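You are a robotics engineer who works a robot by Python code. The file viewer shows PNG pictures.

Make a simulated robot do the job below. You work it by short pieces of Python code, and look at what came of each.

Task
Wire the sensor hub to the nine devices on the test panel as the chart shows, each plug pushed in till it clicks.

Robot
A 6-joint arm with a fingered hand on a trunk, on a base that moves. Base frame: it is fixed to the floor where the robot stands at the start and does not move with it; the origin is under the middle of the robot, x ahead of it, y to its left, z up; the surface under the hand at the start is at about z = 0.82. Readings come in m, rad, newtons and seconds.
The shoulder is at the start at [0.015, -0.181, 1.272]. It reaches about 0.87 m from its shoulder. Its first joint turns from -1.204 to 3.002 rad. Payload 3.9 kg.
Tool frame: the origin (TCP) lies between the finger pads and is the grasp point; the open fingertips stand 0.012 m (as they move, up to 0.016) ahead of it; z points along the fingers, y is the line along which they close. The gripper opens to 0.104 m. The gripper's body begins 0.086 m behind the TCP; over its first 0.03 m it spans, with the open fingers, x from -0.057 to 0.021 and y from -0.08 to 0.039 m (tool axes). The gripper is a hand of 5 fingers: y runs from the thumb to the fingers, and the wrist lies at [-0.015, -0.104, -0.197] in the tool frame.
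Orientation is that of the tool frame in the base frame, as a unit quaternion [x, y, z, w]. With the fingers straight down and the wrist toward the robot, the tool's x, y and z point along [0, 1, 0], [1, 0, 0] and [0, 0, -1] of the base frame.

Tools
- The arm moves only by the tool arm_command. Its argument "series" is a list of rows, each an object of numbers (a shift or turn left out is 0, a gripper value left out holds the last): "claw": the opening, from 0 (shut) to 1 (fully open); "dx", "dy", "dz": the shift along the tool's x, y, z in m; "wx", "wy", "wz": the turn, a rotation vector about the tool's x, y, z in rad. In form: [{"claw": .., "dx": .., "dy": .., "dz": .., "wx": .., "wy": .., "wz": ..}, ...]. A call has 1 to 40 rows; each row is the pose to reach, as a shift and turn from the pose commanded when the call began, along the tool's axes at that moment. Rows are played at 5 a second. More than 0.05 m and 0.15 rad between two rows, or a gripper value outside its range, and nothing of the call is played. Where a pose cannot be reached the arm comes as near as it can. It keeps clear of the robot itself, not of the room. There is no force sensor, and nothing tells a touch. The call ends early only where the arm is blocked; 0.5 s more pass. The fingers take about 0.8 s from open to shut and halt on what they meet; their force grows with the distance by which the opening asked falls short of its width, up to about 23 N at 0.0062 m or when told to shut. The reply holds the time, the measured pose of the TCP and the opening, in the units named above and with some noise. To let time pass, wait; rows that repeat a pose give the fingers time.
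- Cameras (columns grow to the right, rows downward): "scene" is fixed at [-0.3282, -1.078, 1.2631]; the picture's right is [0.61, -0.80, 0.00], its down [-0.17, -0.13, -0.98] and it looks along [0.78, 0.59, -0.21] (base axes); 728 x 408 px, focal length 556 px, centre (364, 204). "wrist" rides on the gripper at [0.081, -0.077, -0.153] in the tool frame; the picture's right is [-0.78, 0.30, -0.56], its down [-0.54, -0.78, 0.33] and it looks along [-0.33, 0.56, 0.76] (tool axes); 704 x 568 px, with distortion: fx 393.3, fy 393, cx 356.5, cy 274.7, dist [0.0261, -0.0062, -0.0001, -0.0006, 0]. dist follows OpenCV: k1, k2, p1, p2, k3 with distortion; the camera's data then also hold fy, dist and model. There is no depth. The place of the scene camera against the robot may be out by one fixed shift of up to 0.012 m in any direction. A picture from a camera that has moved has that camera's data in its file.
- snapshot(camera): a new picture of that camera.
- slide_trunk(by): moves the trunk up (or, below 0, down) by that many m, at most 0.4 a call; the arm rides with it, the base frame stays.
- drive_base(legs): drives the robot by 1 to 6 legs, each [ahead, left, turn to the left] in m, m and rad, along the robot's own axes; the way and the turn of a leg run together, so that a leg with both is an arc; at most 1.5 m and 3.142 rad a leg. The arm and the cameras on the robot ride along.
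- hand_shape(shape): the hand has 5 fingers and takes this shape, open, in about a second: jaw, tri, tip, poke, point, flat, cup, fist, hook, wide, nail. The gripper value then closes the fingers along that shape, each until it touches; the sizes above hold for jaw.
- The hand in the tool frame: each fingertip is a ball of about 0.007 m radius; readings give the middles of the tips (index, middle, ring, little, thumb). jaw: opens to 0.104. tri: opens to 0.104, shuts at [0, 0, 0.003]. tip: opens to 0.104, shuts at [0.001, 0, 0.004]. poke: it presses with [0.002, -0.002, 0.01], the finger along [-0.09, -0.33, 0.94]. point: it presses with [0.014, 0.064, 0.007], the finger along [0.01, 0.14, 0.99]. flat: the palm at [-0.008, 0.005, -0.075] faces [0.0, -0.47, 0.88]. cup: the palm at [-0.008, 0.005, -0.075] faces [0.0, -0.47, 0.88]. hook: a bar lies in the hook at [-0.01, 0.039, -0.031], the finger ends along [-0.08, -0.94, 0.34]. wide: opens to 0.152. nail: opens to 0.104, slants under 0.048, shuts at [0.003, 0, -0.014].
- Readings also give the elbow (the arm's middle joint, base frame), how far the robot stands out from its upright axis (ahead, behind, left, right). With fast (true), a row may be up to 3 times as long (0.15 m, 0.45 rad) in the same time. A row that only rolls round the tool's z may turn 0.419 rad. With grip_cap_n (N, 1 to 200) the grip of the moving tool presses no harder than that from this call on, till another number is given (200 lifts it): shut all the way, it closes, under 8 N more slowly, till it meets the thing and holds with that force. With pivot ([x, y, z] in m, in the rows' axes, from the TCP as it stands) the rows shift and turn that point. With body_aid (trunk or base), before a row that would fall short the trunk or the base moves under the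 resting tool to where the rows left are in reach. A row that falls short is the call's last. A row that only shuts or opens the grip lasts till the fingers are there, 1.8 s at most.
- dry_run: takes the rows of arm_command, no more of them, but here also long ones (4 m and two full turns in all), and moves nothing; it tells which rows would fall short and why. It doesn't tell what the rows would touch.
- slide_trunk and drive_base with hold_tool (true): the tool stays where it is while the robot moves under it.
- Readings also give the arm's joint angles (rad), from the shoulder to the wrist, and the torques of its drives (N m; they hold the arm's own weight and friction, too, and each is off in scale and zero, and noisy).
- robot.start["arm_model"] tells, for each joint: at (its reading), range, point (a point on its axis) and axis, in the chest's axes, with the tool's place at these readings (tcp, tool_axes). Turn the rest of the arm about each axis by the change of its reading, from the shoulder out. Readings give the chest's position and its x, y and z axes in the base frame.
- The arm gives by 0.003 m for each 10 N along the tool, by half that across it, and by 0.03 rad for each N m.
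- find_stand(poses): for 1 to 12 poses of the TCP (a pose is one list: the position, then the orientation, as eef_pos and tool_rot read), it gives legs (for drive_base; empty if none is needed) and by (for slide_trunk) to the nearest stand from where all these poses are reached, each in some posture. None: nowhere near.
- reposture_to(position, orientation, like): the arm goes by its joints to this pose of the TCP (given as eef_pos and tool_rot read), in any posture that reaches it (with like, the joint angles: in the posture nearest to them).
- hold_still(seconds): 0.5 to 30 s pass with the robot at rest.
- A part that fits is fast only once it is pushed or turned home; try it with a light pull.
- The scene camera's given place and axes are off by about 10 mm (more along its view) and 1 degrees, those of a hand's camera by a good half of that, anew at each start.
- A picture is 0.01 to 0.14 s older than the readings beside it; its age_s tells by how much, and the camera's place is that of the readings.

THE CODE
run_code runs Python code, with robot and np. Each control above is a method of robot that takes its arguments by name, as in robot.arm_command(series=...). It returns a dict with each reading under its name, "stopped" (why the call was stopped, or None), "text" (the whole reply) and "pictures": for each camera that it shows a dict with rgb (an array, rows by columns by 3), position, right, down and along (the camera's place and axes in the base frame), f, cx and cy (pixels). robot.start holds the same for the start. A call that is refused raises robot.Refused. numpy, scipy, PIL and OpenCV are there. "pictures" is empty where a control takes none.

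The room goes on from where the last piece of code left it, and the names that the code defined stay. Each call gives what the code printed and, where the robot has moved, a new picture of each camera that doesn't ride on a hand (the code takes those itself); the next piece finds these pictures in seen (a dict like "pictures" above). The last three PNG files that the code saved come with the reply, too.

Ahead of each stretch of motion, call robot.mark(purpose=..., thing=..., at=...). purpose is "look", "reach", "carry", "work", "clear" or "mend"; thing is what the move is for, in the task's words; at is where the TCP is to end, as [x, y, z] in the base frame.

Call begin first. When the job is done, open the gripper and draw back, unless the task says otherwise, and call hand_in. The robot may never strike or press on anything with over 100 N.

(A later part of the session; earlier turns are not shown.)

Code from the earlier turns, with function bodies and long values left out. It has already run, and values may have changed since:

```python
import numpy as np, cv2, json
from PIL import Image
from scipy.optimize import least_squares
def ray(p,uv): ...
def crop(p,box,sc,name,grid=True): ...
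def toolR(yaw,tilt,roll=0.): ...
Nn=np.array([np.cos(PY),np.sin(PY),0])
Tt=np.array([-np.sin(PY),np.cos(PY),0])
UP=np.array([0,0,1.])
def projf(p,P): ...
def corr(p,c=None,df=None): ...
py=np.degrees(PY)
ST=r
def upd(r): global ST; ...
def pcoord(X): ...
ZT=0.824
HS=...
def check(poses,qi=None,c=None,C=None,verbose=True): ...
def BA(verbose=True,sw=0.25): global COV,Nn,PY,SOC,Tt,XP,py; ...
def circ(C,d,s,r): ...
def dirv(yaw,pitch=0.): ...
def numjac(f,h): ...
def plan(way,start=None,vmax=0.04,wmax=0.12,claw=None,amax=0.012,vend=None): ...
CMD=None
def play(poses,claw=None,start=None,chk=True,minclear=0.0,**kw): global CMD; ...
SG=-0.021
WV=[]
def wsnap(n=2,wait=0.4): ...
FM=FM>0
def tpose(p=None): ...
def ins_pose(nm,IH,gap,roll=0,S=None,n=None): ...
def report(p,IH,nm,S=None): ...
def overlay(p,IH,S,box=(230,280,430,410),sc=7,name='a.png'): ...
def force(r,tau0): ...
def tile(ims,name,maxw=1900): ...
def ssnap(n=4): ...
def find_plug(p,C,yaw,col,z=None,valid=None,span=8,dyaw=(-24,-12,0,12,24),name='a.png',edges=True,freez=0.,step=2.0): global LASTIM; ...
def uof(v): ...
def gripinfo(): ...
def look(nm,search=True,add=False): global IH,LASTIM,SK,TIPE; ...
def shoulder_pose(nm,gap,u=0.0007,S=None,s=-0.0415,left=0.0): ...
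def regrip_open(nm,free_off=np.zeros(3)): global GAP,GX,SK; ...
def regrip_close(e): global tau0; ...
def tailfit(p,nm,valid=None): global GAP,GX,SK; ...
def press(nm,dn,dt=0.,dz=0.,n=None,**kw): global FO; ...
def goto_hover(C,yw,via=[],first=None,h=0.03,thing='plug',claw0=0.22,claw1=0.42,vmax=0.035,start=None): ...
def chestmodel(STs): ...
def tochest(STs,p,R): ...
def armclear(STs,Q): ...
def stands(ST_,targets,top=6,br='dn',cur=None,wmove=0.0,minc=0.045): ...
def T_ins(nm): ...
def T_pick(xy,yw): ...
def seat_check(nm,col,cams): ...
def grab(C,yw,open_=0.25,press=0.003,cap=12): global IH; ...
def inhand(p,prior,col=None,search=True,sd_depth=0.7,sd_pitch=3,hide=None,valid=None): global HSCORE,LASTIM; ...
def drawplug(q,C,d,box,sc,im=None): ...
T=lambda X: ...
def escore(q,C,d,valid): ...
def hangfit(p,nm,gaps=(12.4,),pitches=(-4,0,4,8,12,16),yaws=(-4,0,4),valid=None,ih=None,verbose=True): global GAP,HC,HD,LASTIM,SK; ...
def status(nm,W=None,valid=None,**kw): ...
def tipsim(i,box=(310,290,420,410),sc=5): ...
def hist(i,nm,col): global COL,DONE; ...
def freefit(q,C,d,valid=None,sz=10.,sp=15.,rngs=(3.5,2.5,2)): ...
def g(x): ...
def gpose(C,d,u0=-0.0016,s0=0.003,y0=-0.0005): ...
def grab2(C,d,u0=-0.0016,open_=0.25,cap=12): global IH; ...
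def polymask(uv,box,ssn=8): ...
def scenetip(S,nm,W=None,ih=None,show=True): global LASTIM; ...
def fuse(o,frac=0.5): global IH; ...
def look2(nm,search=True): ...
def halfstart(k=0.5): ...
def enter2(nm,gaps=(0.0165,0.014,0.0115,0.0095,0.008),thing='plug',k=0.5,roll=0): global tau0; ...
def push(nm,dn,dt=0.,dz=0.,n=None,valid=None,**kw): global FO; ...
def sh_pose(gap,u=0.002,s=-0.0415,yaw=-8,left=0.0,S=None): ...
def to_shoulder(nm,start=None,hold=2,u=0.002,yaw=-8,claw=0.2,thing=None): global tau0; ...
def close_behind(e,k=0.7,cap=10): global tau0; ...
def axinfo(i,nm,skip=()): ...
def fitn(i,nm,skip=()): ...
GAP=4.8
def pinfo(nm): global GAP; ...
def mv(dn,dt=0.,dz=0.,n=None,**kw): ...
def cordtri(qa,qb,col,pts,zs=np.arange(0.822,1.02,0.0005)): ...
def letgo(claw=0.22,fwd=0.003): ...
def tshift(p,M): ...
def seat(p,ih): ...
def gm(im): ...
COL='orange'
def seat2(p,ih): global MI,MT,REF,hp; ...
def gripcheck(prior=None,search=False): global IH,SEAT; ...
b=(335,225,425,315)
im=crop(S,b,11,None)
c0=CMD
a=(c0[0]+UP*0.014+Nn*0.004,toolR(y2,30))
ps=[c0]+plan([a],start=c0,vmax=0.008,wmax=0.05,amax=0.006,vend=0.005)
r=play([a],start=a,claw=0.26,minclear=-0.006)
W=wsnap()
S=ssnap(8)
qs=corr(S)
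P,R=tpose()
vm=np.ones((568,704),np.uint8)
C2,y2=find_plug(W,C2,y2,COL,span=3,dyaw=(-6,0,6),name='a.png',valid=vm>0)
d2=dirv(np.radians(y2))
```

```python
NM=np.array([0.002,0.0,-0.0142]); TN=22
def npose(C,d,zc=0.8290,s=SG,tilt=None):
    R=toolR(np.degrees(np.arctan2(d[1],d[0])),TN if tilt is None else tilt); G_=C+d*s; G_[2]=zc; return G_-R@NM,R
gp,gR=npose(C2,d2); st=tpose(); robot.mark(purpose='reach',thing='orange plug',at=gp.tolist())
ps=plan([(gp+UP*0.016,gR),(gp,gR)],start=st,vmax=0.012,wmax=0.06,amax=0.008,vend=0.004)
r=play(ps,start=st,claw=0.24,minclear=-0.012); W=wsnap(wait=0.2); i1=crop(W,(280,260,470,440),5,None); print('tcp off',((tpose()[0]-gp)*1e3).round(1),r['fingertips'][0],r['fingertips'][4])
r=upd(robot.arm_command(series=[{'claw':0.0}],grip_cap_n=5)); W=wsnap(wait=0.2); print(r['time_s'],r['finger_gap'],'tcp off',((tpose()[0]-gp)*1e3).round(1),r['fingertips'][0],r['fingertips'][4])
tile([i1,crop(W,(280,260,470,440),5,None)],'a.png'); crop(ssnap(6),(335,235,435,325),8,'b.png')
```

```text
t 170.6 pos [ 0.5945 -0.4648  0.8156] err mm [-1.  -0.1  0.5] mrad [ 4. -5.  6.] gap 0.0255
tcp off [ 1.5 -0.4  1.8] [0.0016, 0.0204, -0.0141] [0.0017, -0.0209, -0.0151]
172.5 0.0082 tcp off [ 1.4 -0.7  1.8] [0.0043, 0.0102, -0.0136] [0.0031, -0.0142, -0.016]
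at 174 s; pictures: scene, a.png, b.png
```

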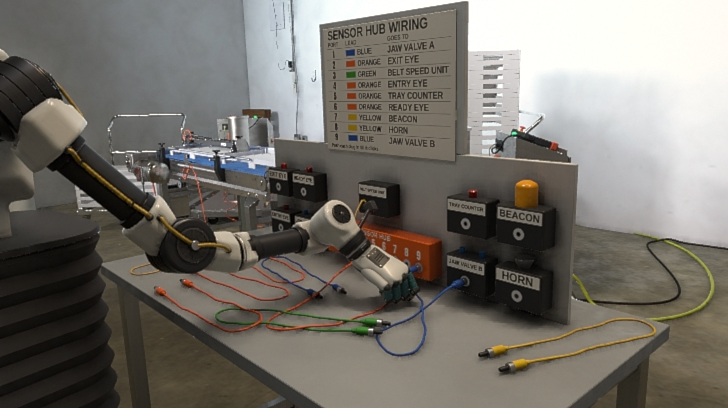

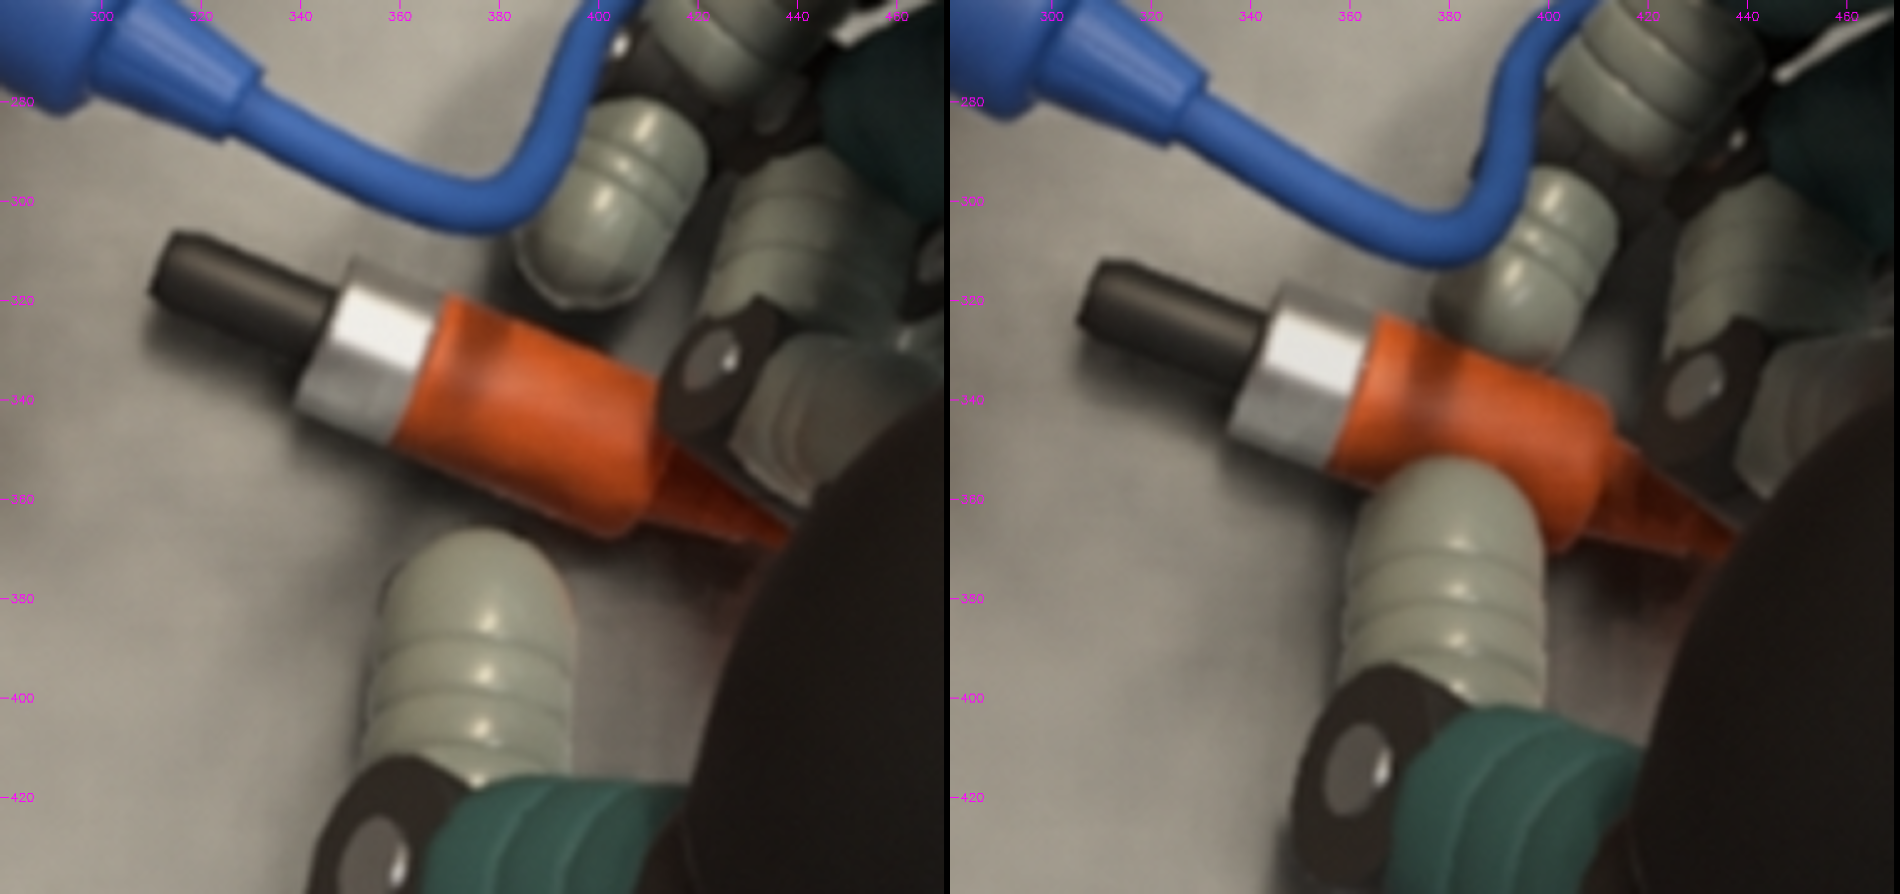

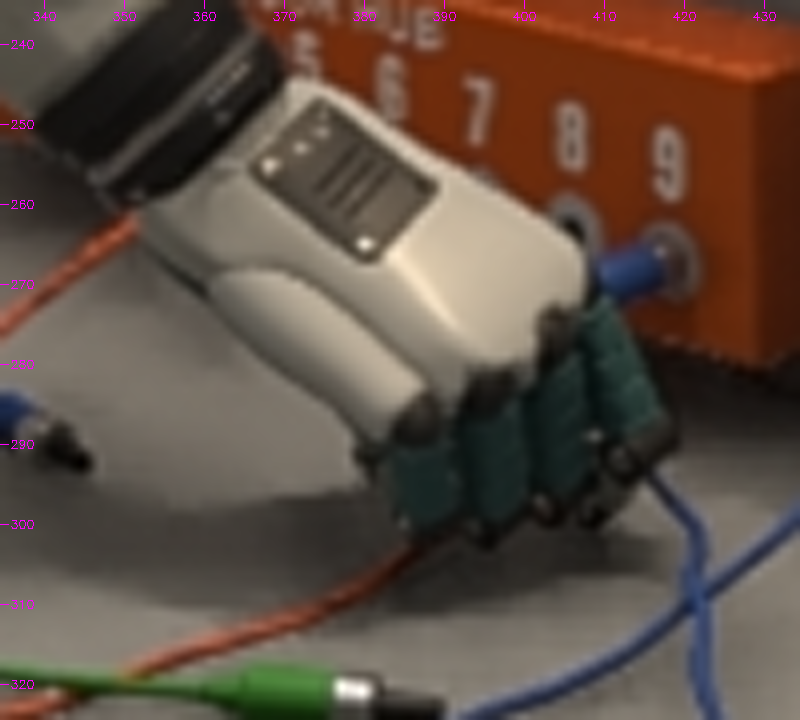

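```python
FM0=FM.copy()
m=np.ones((568,704),np.uint8)
cv2.fillPoly(m,[np.array([(355,420),(356,366),(364,353),(380,347),(394,352),(403,366),(404,420)])],0)
cv2.fillPoly(m,[np.array([(372,300),(373,324),(384,335),(402,338),(411,322),(420,290)])],0)
cv2.fillPoly(m,[np.array([(414,300),(415,345),(440,368),(425,400),(470,400),(470,300)])],0)
FN=m>0; FM=FN
P,R=tpose(); IH=inhand(W,(R.T@(C2-P),R.T@d2),sd_depth=1,sd_pitch=1.5); i1=LASTIM; IHN0=IH
def ninfo():
    P,R=tpose(); G_=IH[0]+IH[1]*SG; f=np.array(ST['fingertips']); un=np.array([np.sin(np.radians(TN)),0,-np.cos(np.radians(TN))])
    print('plug z %.4f'%(P+R@G_)[2],'u: plug %.1f index %.1f thumb %.1f'%(G_@un*1e3,f[0]@un*1e3,f[4]@un*1e3),'y plug %.1f tips %.1f %.1f'%(G_[1]*1e3,f[0][1]*1e3,f[4][1]*1e3),'pitch %.1f'%np.degrees(np.arcsin(IH[1]@un)),'reading',ST['finger_gap'],'t',ST['time_s'])
ninfo()
robot.mark(purpose='carry',thing='orange plug to TRAY COUNTER',at=(SOC['TRAY']-Nn*0.04).tolist())
c0=CMD; ps=plan([(c0[0]+UP*0.028-Nn*0.004,c0[1])],start=c0,vmax=0.008,amax=0.004,vend=0.006)
r=play(ps,start=c0,minclear=-0.012); W=wsnap(wait=0.2); IH=inhand(W,IH,sd_depth=1.5,sd_pitch=2); ninfo(); tile([i1,LASTIM],'a.png'); crop(W,(280,260,470,440),4,'b.png')
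```

```text
in hand: score 58 grip pt [  2.4  -1.8 -12.8] yaw 0.9 pitch 13.0
plug z 0.8297 u: plug 12.8 index 14.2 thumb 16.0 y plug -1.8 tips 10.2 -14.2 pitch 0.0 reading 0.0082 t 172.5
t 175.4 pos [ 0.5902 -0.4639  0.8442] err mm [-1.4  0.   1.1] mrad [ 4. -5.  6.] gap 0.0081
in hand: score 54 grip pt [  3.1  -2.  -13.2] yaw 1.6 pitch 14.7
plug z 0.8557 u: plug 13.3 index 14.4 thumb 16.0 y plug -2.0 tips 10.7 -14.2 pitch 1.7 reading 0.0081 t 175.4
at 176 s; pictures: scene, a.png, b.png
```

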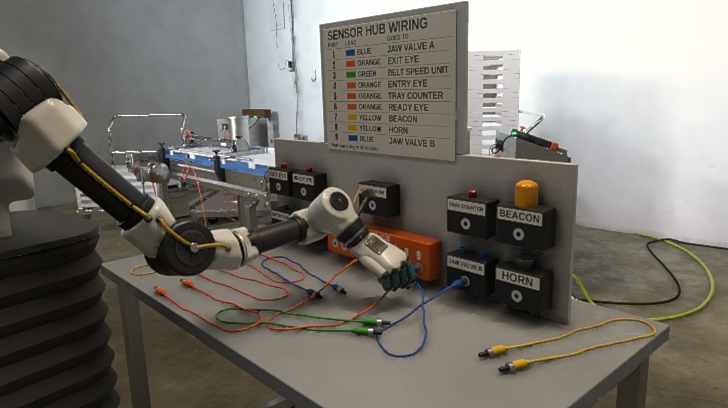

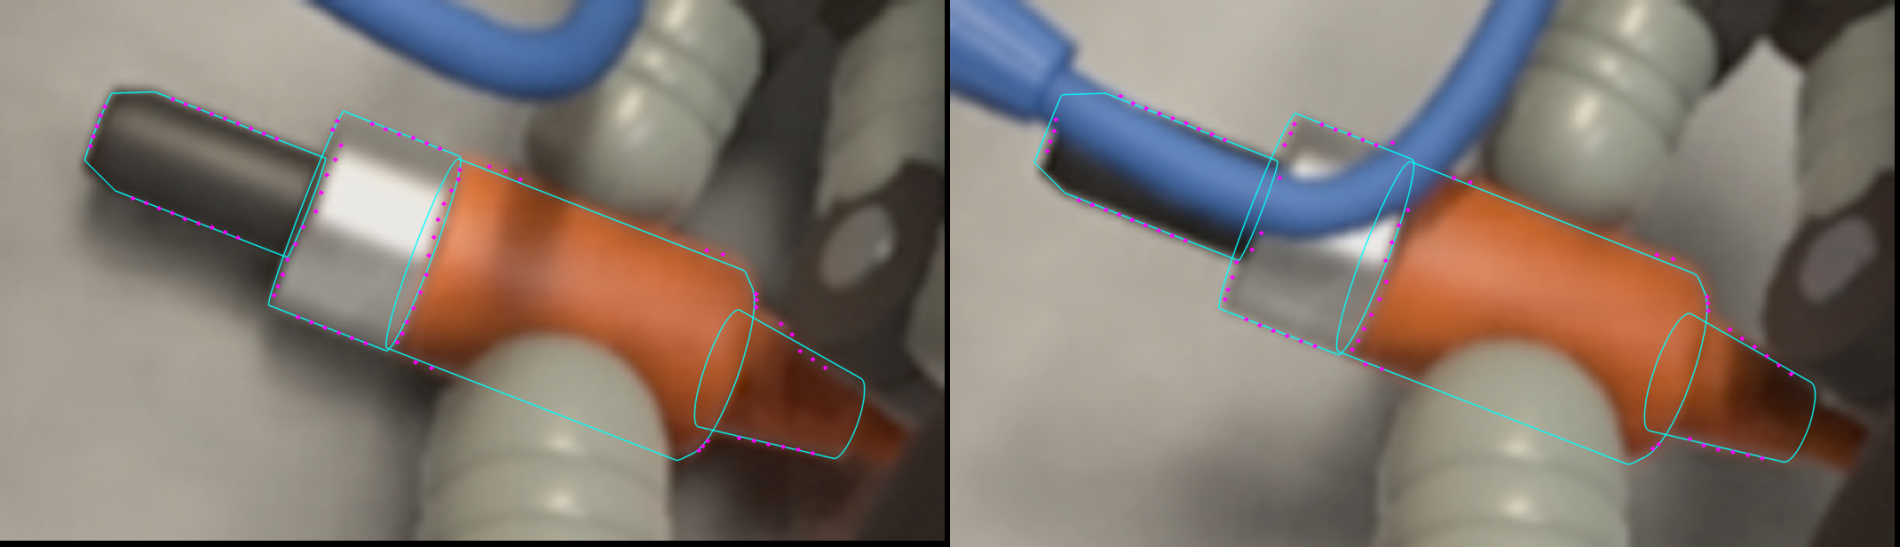

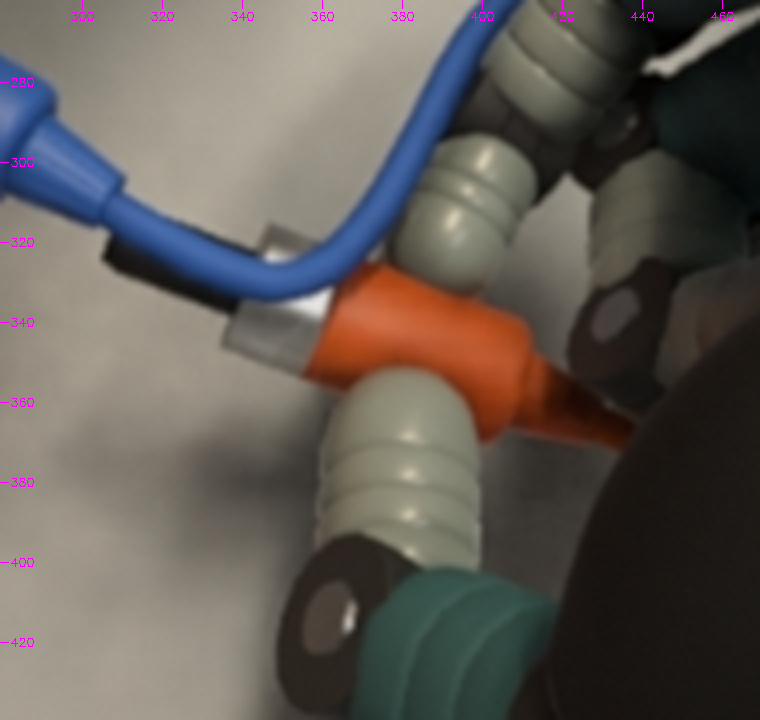

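```python
IH=(0.5*(IH[0]+IHN0[0]),IHN0[1]); c0=CMD; pre=ins_pose('TRAY',IH,0.034); fin=ins_pose('TRAY',IH,0.0205)
w1=(c0[0]+np.array([-0.022,0.05,0.004]),c0[1]); w2=(w1[0]+np.array([-0.01,0.0,0.075]),c0[1])
ps=plan([w1,w2,(pre[0]-Nn*0.02,pre[1]),pre,fin],start=c0,vmax=0.028,amax=0.008,vend=0.005); print(len(ps),check(ps[3:],verbose=False))
r=play(ps,start=c0,minclear=-0.006); W=wsnap(wait=0.25); IH=inhand(W,IH,sd_depth=1.5,sd_pitch=2); ninfo(); tile([LASTIM,crop(W,(220,220,520,460),3,None)],'a.png')
```

```text
16 {'err': 0.0, 'margin': 0.45, 'sv': 0.067, 'jump': 0.11, 'clear': (0.032, 'chart', 0, 12), 'q': array([ 0.94,  0.43,  0.  ,  0.78, -0.36, -1.33,  1.62])}
t 180.0 pos [ 0.6046 -0.5855  0.9773] err mm [-1.8 -0.7  0.1] mrad [ 4. -7.  6.] gap 0.008
in hand: score 70 grip pt [  2.5  -1.7 -12.4] yaw 0.9 pitch 18.5
plug z 0.9890 u: plug 12.5 index 14.2 thumb 16.0 y plug -1.7 tips 9.7 -14.2 pitch 5.5 reading 0.008 t 180.0
at 180 s; pictures: scene, a.png
```

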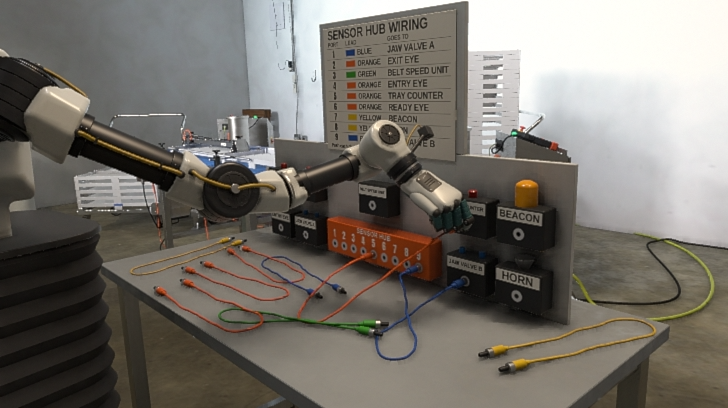

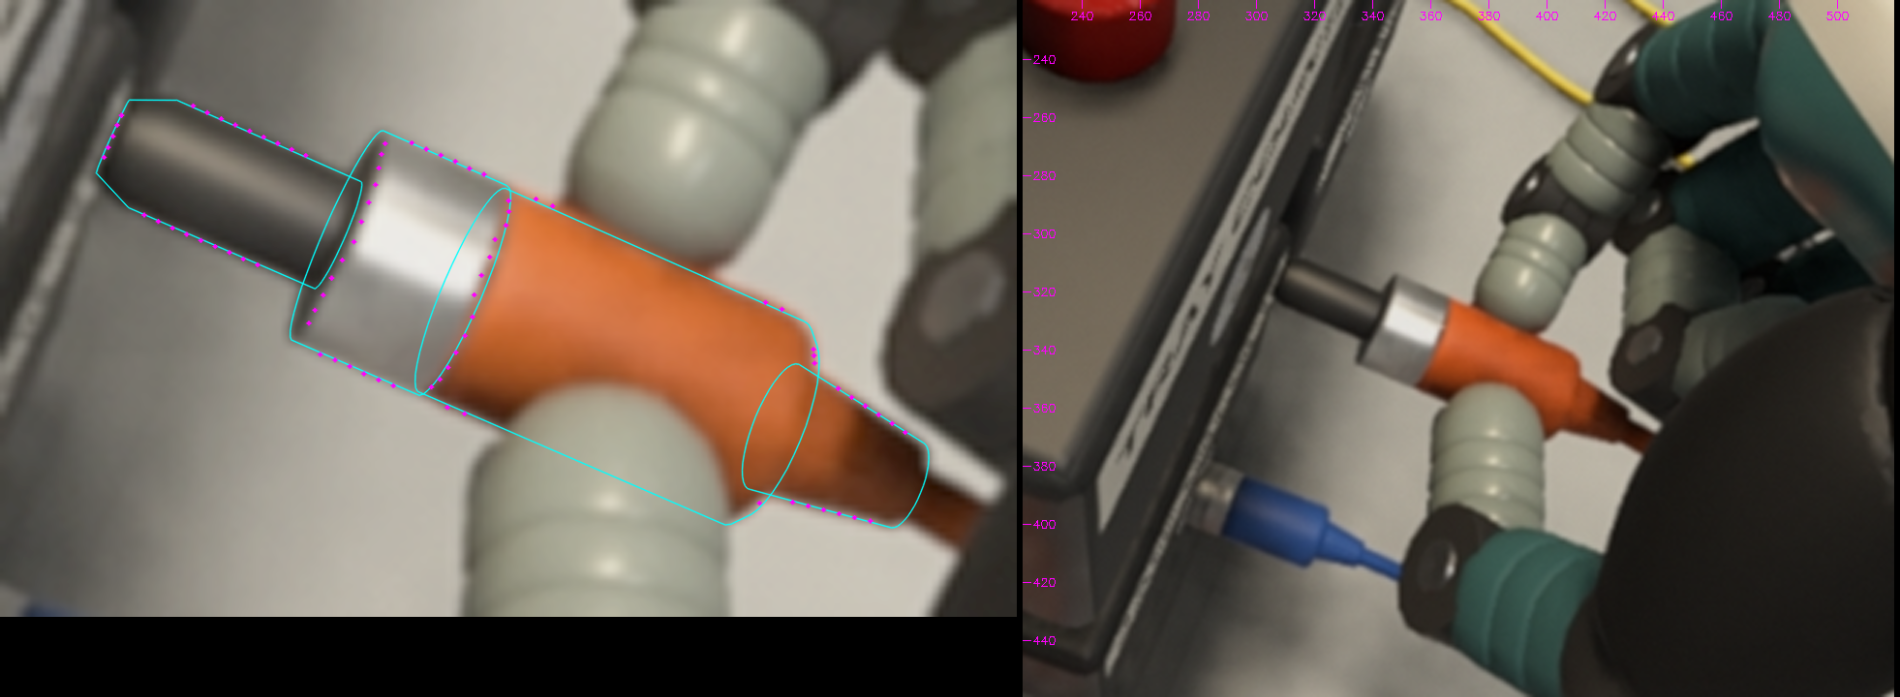

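```python
q=corr(W); P,R=tpose(); print('camera n',(q['position']-SOC['TRAY'])@Nn); report(W,IH,'TRAY')
im=overlay(W,IH,SOC['TRAY'],box=(260,270,380,370),sc=8,name=None); S=ssnap(10); qs=corr(S)
b=(435,190,495,245); i2=drawplug(qs,P+R@IH[0],R@IH[1],b,14); cv2.polylines(i2,[np.round((projf(qs,circ(SOC['TRAY'],Nn,0,11.25))-b[:2]+.5)*14).astype(np.int32)],True,(255,255,0),1)
tile([(255*(im/255.)**0.7).astype(np.uint8),(255*(i2/255.)**0.6).astype(np.uint8)],'a.png')
```

```text
camera n -0.015305540869589037
collar (n,t,z) mm [-21.61  -2.95   0.65] tip [-5.7  -2.87  2.3 ] yaw,pitch deg [0.27 5.91]
at 180 s; pictures: a.png
```

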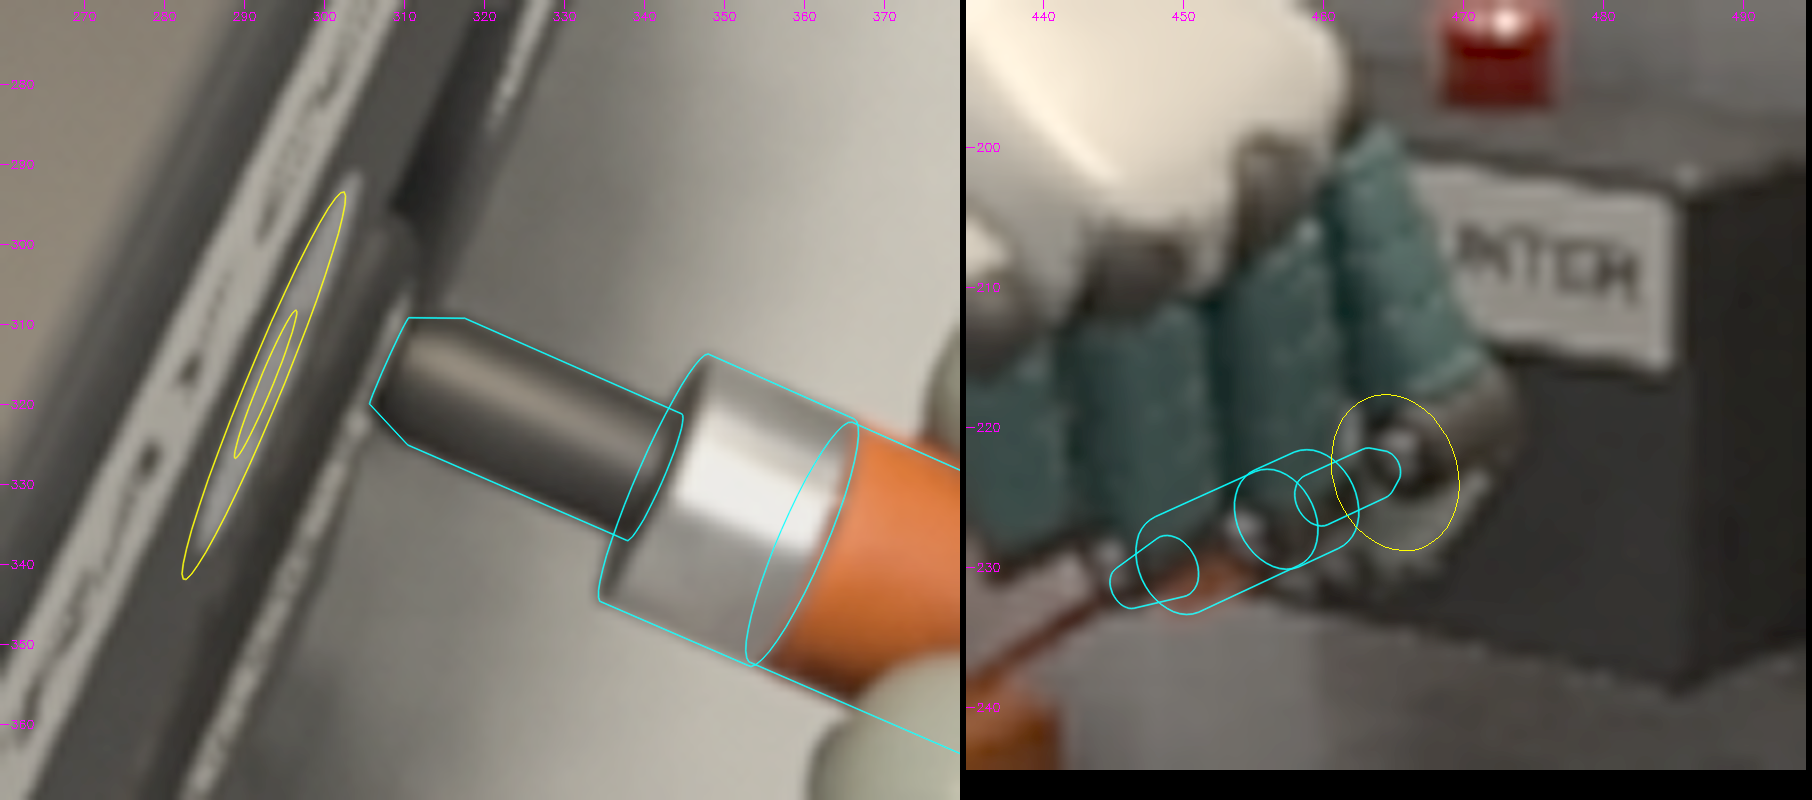

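```python
def slitfit(p,nm,S0=None):
    """socket ring seen at a flat angle: shift across the line of sight (along the face, and normal to it)"""
    q=corr(p); S0=SOC[nm] if S0 is None else S0; v=S0-q['position']; v-=Nn*(v@Nn); v/=np.linalg.norm(v); a=np.cross(Nn,v)
    uv=projf(q,circ(S0,Nn,0,15)); box=np.r_[np.floor(uv.min(0))-5,np.ceil(uv.max(0))+6].astype(int); im=q['rgb'][box[1]:box[3],box[0]:box[2]].astype(float).mean(-1); sh=(box[2]-box[0],box[3]-box[1])
    dn=lambda m:cv2.resize(cv2.GaussianBlur(m,(0,0),8*0.6),sh,interpolation=cv2.INTER_AREA)
    def f(x,w):
        S_=S0+a*x[0]*1e-3+Nn*x[1]*1e-3; o=dn(polymask(projf(q,circ(S_,Nn,0,11.25)),box)); i=dn(polymask(projf(q,circ(S_,Nn,0,4.3)),box))
        M=np.c_[np.ones(w.sum()),(o-i)[w],i[w]]; return M@np.linalg.lstsq(M,im[w],rcond=None)[0]-im[w]
    x=np.zeros(2)
    for it in range(3):
        S_=S0+a*x[0]*1e-3+Nn*x[1]*1e-3; w=polymask(projf(q,np.concatenate([circ(S_+a*k,Nn,0,12.) for k in (-0.003,0.003)]+[circ(S_-Nn*0.0008,Nn,0,11.25)])),box,ssn=1)>0
        so=least_squares(lambda x:f(x,w),x,jac=numjac(lambda x:f(x,w),np.array([.2,.1])),loss='soft_l1',f_scale=4,max_nfev=12); x=so.x
    print('ring seen - model: along %.2f, normal %.2f mm, rms %.1f'%(x[0],x[1],np.sqrt(np.mean(so.fun**2))),'(n,t,z)',(np.array([Nn,Tt,UP])@(a*x[0]+Nn*x[1])).round(2)); return S0+a*x[0]*1e-3+Nn*x[1]*1e-3
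SK=slitfit(W,'TRAY'); report(W,IH,'TRAY',SK)
def tip_pose(gap,pitch,S=None,off=(0,0)):
    """tool pose with the pin's tip on the socket axis and the plug's nose up by pitch"""
    S=SK if S is None else S; n=dirv(np.radians(py),np.radians(pitch)); R=ins_pose(None,IH,0,S=S,n=n)[1]
    return S+Nn*(0.016-gap)+Tt*off[0]+UP*off[1]-R@(IH[0]+IH[1]*0.016),R
ps=[tip_pose(g,3.) for g in (0.020,0.0185,0.0165,0.014)]
ps+=[(lambda t:(t[0]+UP*dz,t[1]))(tip_pose(g,3.)) for g,dz in ((0.0115,0.0009),(0.009,0.0017))]
print(check(ps,verbose=False))
robot.mark(purpose='work',thing='orange plug into TRAY COUNTER',at=ps[-1][0].tolist())
st=halfstart(0.7); tau0=ST['joint torques']; r=play(ps,start=st,minclear=0.002); W=wsnap(wait=0.2); print('force',force(r,tau0),'pose err',(np.array([Nn,Tt,UP])@(tpose()[0]-CMD[0])*1e3).round(1))
IH=inhand(W,IH,sd_depth=1.5,sd_pitch=3,hide=lambda P_,T,I:(I//2!=4)&(I//2!=0)); ninfo(); report(W,IH,'TRAY',SK)
tile([LASTIM,(255*(overlay(W,IH,SK,box=(290,270,440,400),sc=6,name=None)/255.)**0.7).astype(np.uint8)],'a.png')
```

```text
ring seen - model: along -1.51, normal -0.28 mm, rms 4.1 (n,t,z) [-0.28 -1.37  0.63]
collar (n,t,z) mm [-21.33  -1.58   0.02] tip [-5.41 -1.5   1.67] yaw,pitch deg [0.27 5.91]
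{'err': 0.0001, 'margin': 0.53, 'sv': 0.047, 'jump': 0.03, 'clear': (0.014, 'chart', 0, 5), 'q': array([ 1.07,  0.41,  0.  ,  0.56, -0.42, -1.26,  1.61])}
t 181.9 pos [ 0.6148 -0.587   0.9781] err mm [-1.9  0.8 -0.3] mrad [-3.  2. -1.] gap 0.008
force [3.1 1.8 1.3] pose err [-0.9 -0.2 -2.1]
in hand: score 63 grip pt [  2.3  -1.9 -12.9] yaw 3.7 pitch 19.3
plug z 0.9892 u: plug 12.9 index 13.4 thumb 14.3 y plug -1.9 tips 11.7 -14.4 pitch 6.3 reading 0.008 t 181.9
collar (n,t,z) mm [-10.24   0.96  -0.62] tip [5.71 1.75 0.38] yaw,pitch deg [2.81 3.58]
at 182 s; pictures: scene, a.png
```

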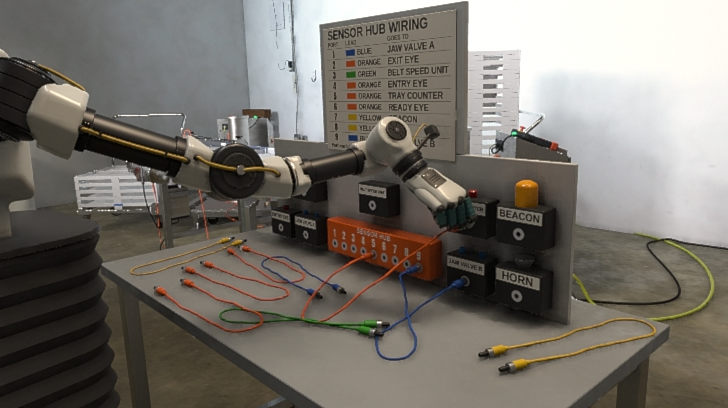

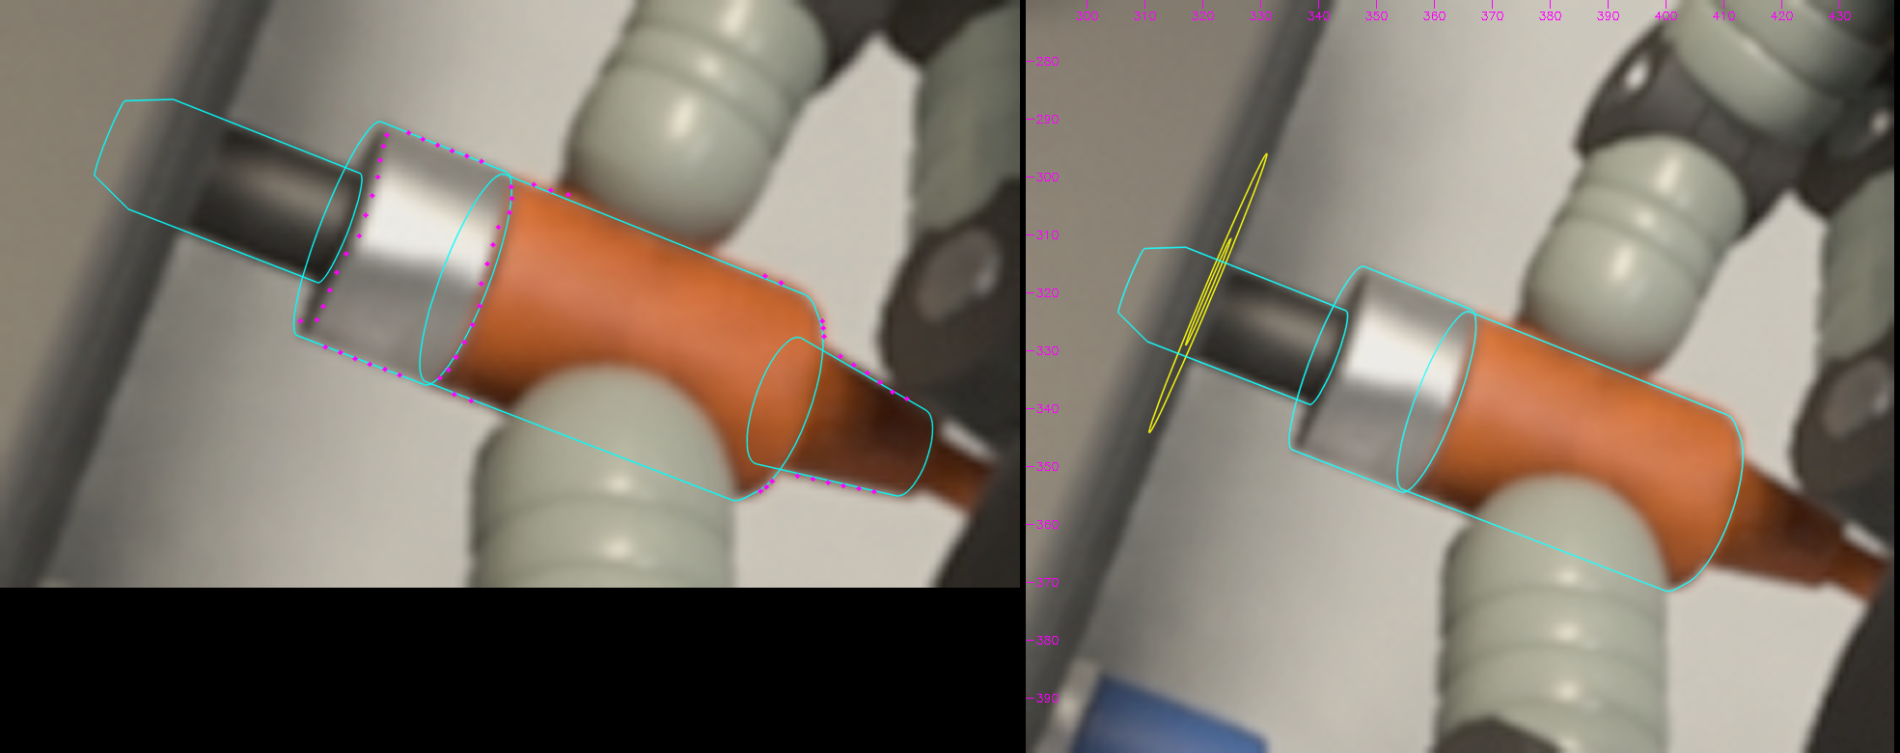

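```python
def npush(nm,dn,dt=0.,dz=0.,n=None,**kw):
    global IH,GAP
    r=mv(dn,dt,dz,n=n,**kw); W=WV[-1]; print('force',force(r,tau0),'pose err',(np.array([Nn,Tt,UP])@(tpose()[0]-CMD[0])*1e3).round(1),(np.array(r['fingertips'])[[0,4]]*1e3).round(1).tolist())
    IH=inhand(W,IH,sd_depth=1.5,sd_pitch=3,hide=lambda P_,T,I:(I//2!=4)&(I//2!=0)); ninfo(); c,d=report(W,IH,nm,SK); GAP=-c[0]*1e3
    return [LASTIM,(255*(overlay(W,IH,SK,box=(290,270,440,400),sc=5,name=None)/255.)**0.7).astype(np.uint8)]
SK=SK+Tt*0.0013
tile(npush('TRAY',0.006,0.0018,0.0012,n=3,claw=0.0,grip_cap_n=12),'a.png')
```

```text
force [4.8 3.5 2.4] pose err [-2.3 -0.6 -1.8] [[3.1, 10.3, -12.6], [2.4, -14.4, -14.5]]
in hand: score 46 grip pt [  2.2  -2.2 -13.3] yaw 1.8 pitch 17.6
plug z 0.9911 u: plug 13.2 index 12.8 thumb 14.3 y plug -2.2 tips 10.3 -14.4 pitch 4.6 reading 0.0069 t 182.9
collar (n,t,z) mm [-5.78  0.69  0.62] tip [10.2   0.9   1.16] yaw,pitch deg [0.77 1.91]
at 183 s; pictures: scene, a.png
```

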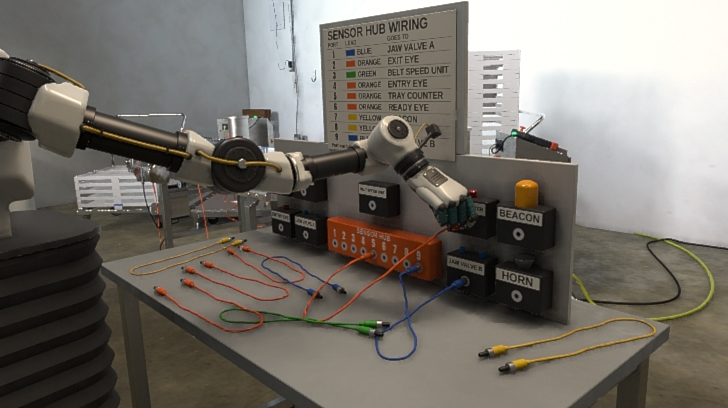

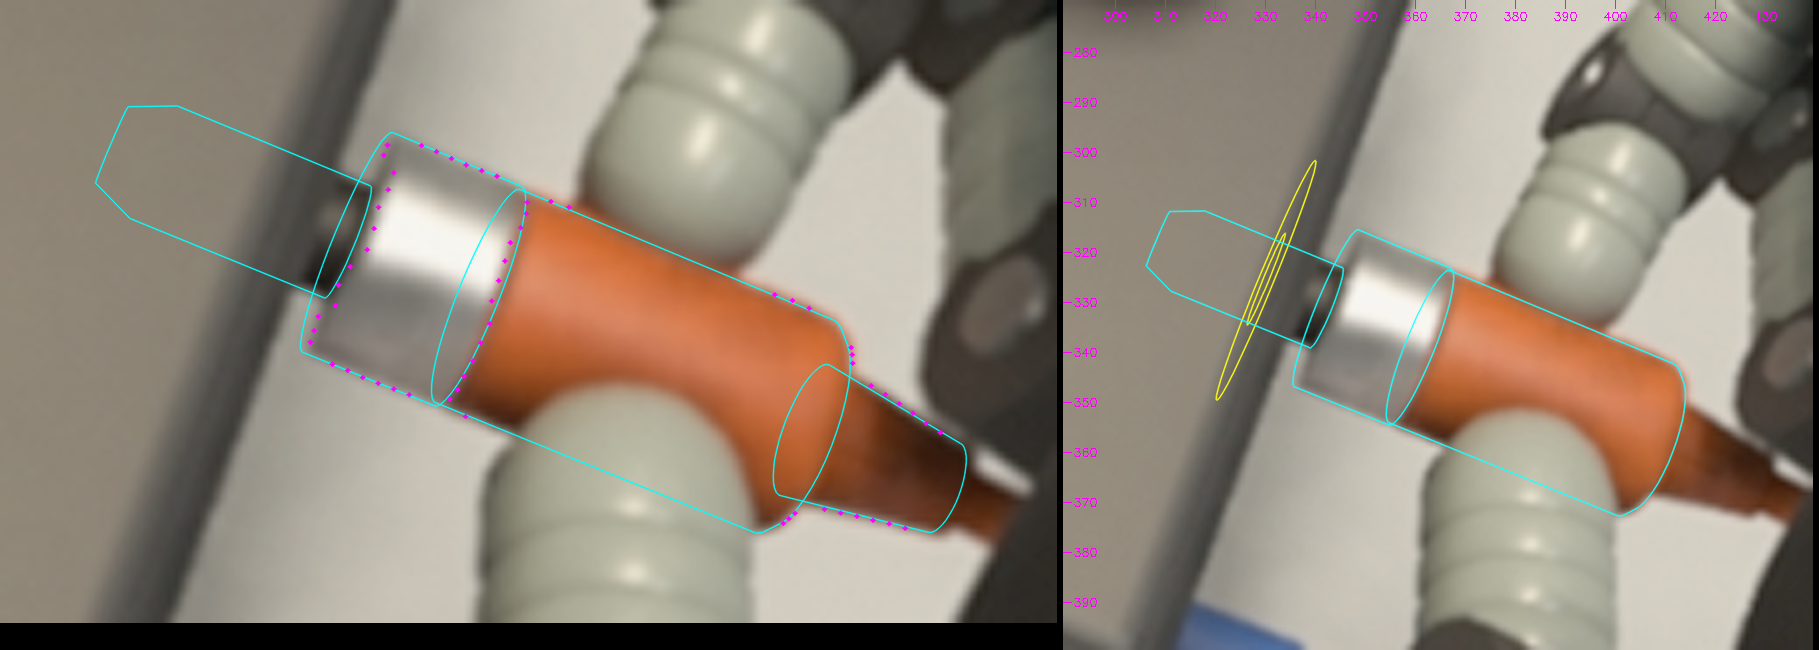

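```python
tile(npush('TRAY',0.009,0.0004,-0.0006,n=3,claw=0.0,grip_cap_n=18),'a.png')
```

```text
Traceback (most recent call last):
  File "code146", line 1, in <module>
    tile(npush('TRAY',0.009,0.0004,-0.0006,n=3,claw=0.0,grip_cap_n=18),'a.png')
         ~~~~~^^^^^^^^^^^^^^^^^^^^^^^^^^^^^^^^^^^^^^^^^^^^^^^^^^^^^^^^
  File "code145", line 3, in npush
    r=mv(dn,dt,dz,n=n,**kw); W=WV[-1]; print('force',force(r,tau0),'pose err',(np.array([Nn,Tt,UP])@(tpose()[0]-CMD[0])*1e3).round(1),(np.array(r['fingertips'])[[0,4]]*1e3).round(1).tolist())
  File "code126", line 7, in mv
    with contextlib.redirect_stdout(buf): r=play(ps,start=c0,minclear=0.0,**kw)
                                            ~~~~^^^^^^^^^^^^^^^^^^^^^^^^^^^^^^^
  File "code17", line 37, in play
    if o['err']>0.002 or o['clear'][0]<minclear or o['margin']<0.03 or o['jump']>0.6: print('NOT PLAYED',o); raise RuntimeError('path')
                                                                                                             ^^^^^^^^^^^^^^^^^^^^^^^^^^
RuntimeError: path
at 183 s; pictures: none, as the robot has not moved
```

```python
for d_ in (0,0.004,0.009): check([(CMD[0]+Nn*d_,CMD[1])])
print(pcoord(corr(WV[-1])['position']), ST['joint angles'])
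S=ssnap(8); crop(S,(395,105,475,175),12,'a.png'); Image.fromarray(WV[-1]['rgb']).save('b.png')
```

```text
{'err': 0.0, 'margin': 0.44, 'sv': 0.038, 'jump': 0.0, 'clear': (0.008, 'chart', 0, 0), 'q': array([ 1.12,  0.4 ,  0.  ,  0.48, -0.44, -1.23,  1.63])}
{'err': 0.0, 'margin': 0.37, 'sv': 0.031, 'jump': 0.0, 'clear': (0.004, 'chart', 0, 0), 'q': array([ 1.16,  0.4 ,  0.  ,  0.4 , -0.47, -1.19,  1.64])}
{'err': 0.0, 'margin': 0.23, 'sv': 0.017, 'jump': 0.0, 'clear': (-0.001, 'chart', 0, 0), 'q': array([ 1.23,  0.39,  0.  ,  0.27, -0.51, -1.13,  1.68])}
[ 0.01   -0.1947  0.278 ] [1.079, 0.403, 0.0, 0.562, -0.433, -1.279, 1.614]
at 183 s; pictures: a.png, b.png
```

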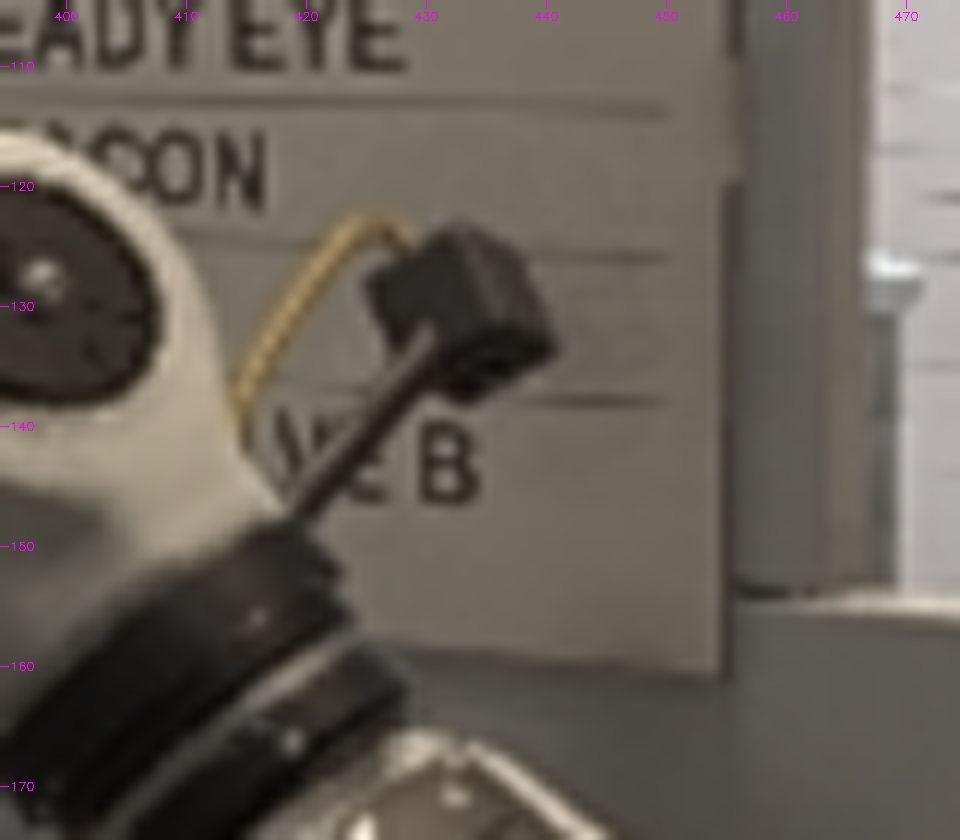

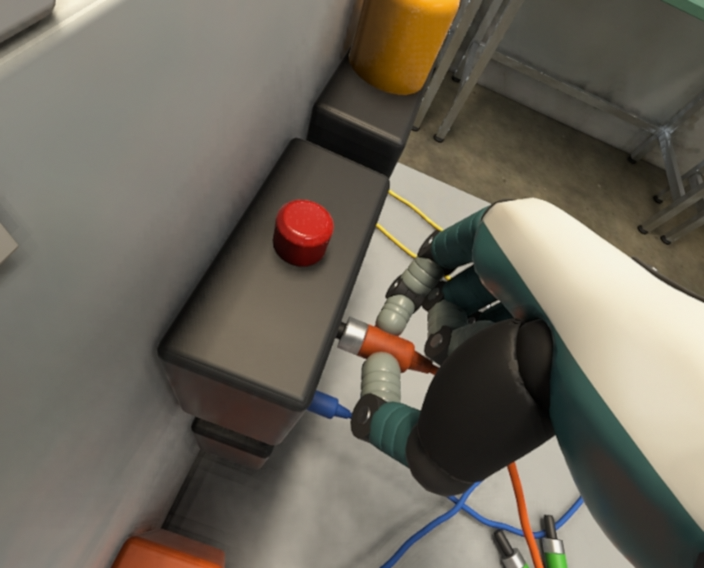

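```python
HS[0,3]=0.020
tile(npush('TRAY',0.008,0.0004,-0.0006,n=3,claw=0.0,grip_cap_n=18),'a.png')
```

```text
force [7.2 3.7 1.8] pose err [-1.2 -1.1 -1.4] [[4.0, 9.9, -13.6], [-0.1, -13.3, -15.5]]
in hand: score 27 grip pt [  0.1  -1.8 -13.6] yaw 3.3 pitch 20.0
plug z 0.9905 u: plug 12.7 index 14.1 thumb 14.3 y plug -1.8 tips 9.9 -13.3 pitch 7.0 reading 0.0067 t 183.9
collar (n,t,z) mm [1.16 0.72 0.86] tip [17.1   1.37  2.06] yaw,pitch deg [2.32 4.29]
at 184 s; pictures: scene, a.png
```

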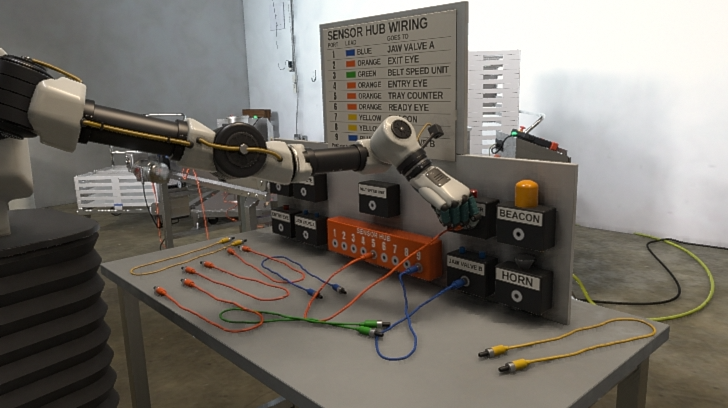

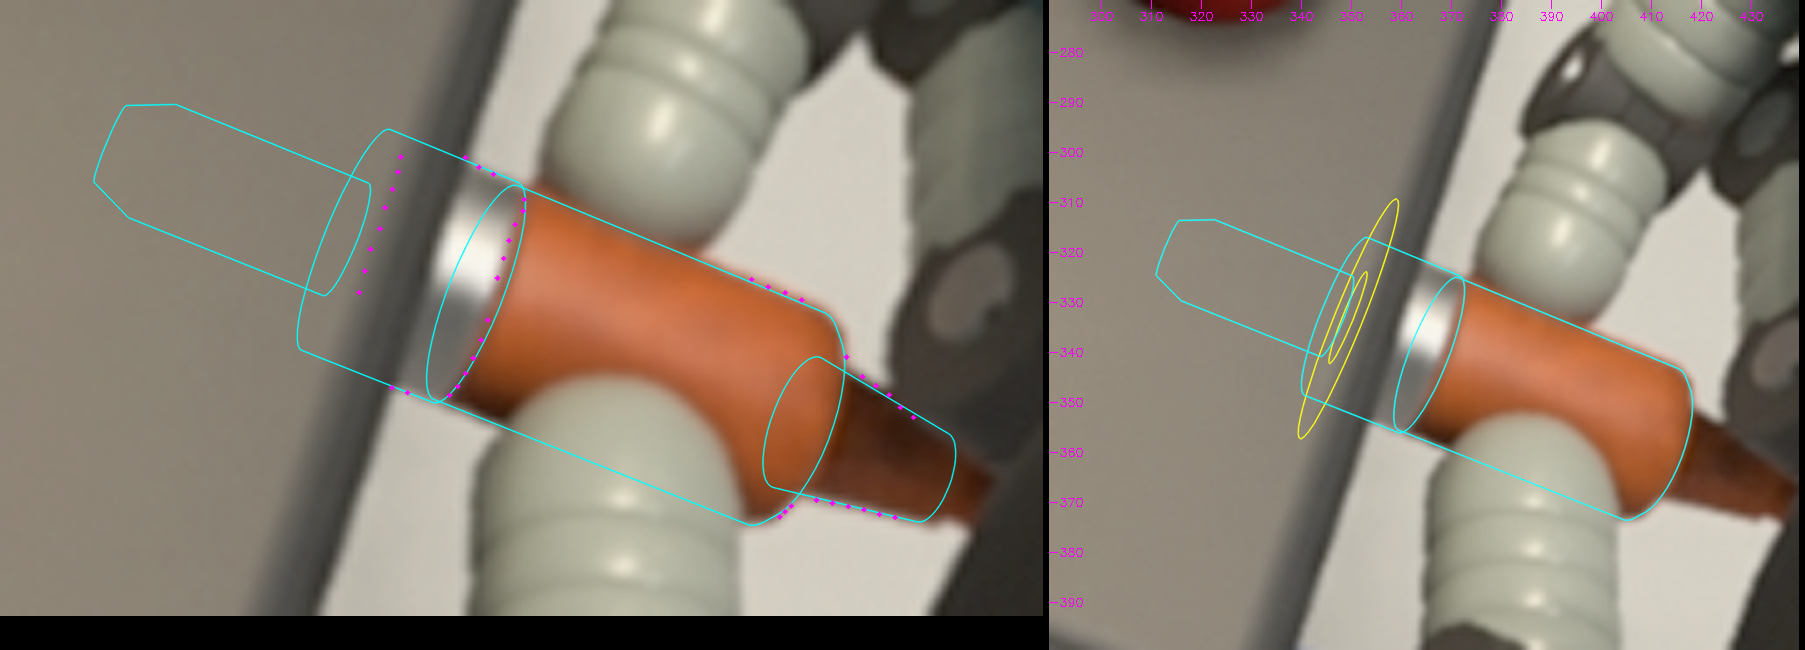

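```python
tile(npush('TRAY',-0.009,-0.001,0.0,n=2),'a.png')
```

```text
force [-6.2  3.8  2.3] pose err [ 3.7  0.  -1.4] [[4.0, 9.9, -13.6], [2.6, -12.8, -15.0]]
in hand: score 40 grip pt [  2.4  -2.1 -13.3] yaw 0.6 pitch 17.3
plug z 0.9909 u: plug 13.2 index 14.1 thumb 14.9 y plug -2.1 tips 9.9 -12.8 pitch 4.3 reading 0.0071 t 185.1
collar (n,t,z) mm [-0.58  0.24  0.37] tip [15.41  0.22  0.87] yaw,pitch deg [-0.07  1.79]
at 185 s; pictures: scene, a.png
```

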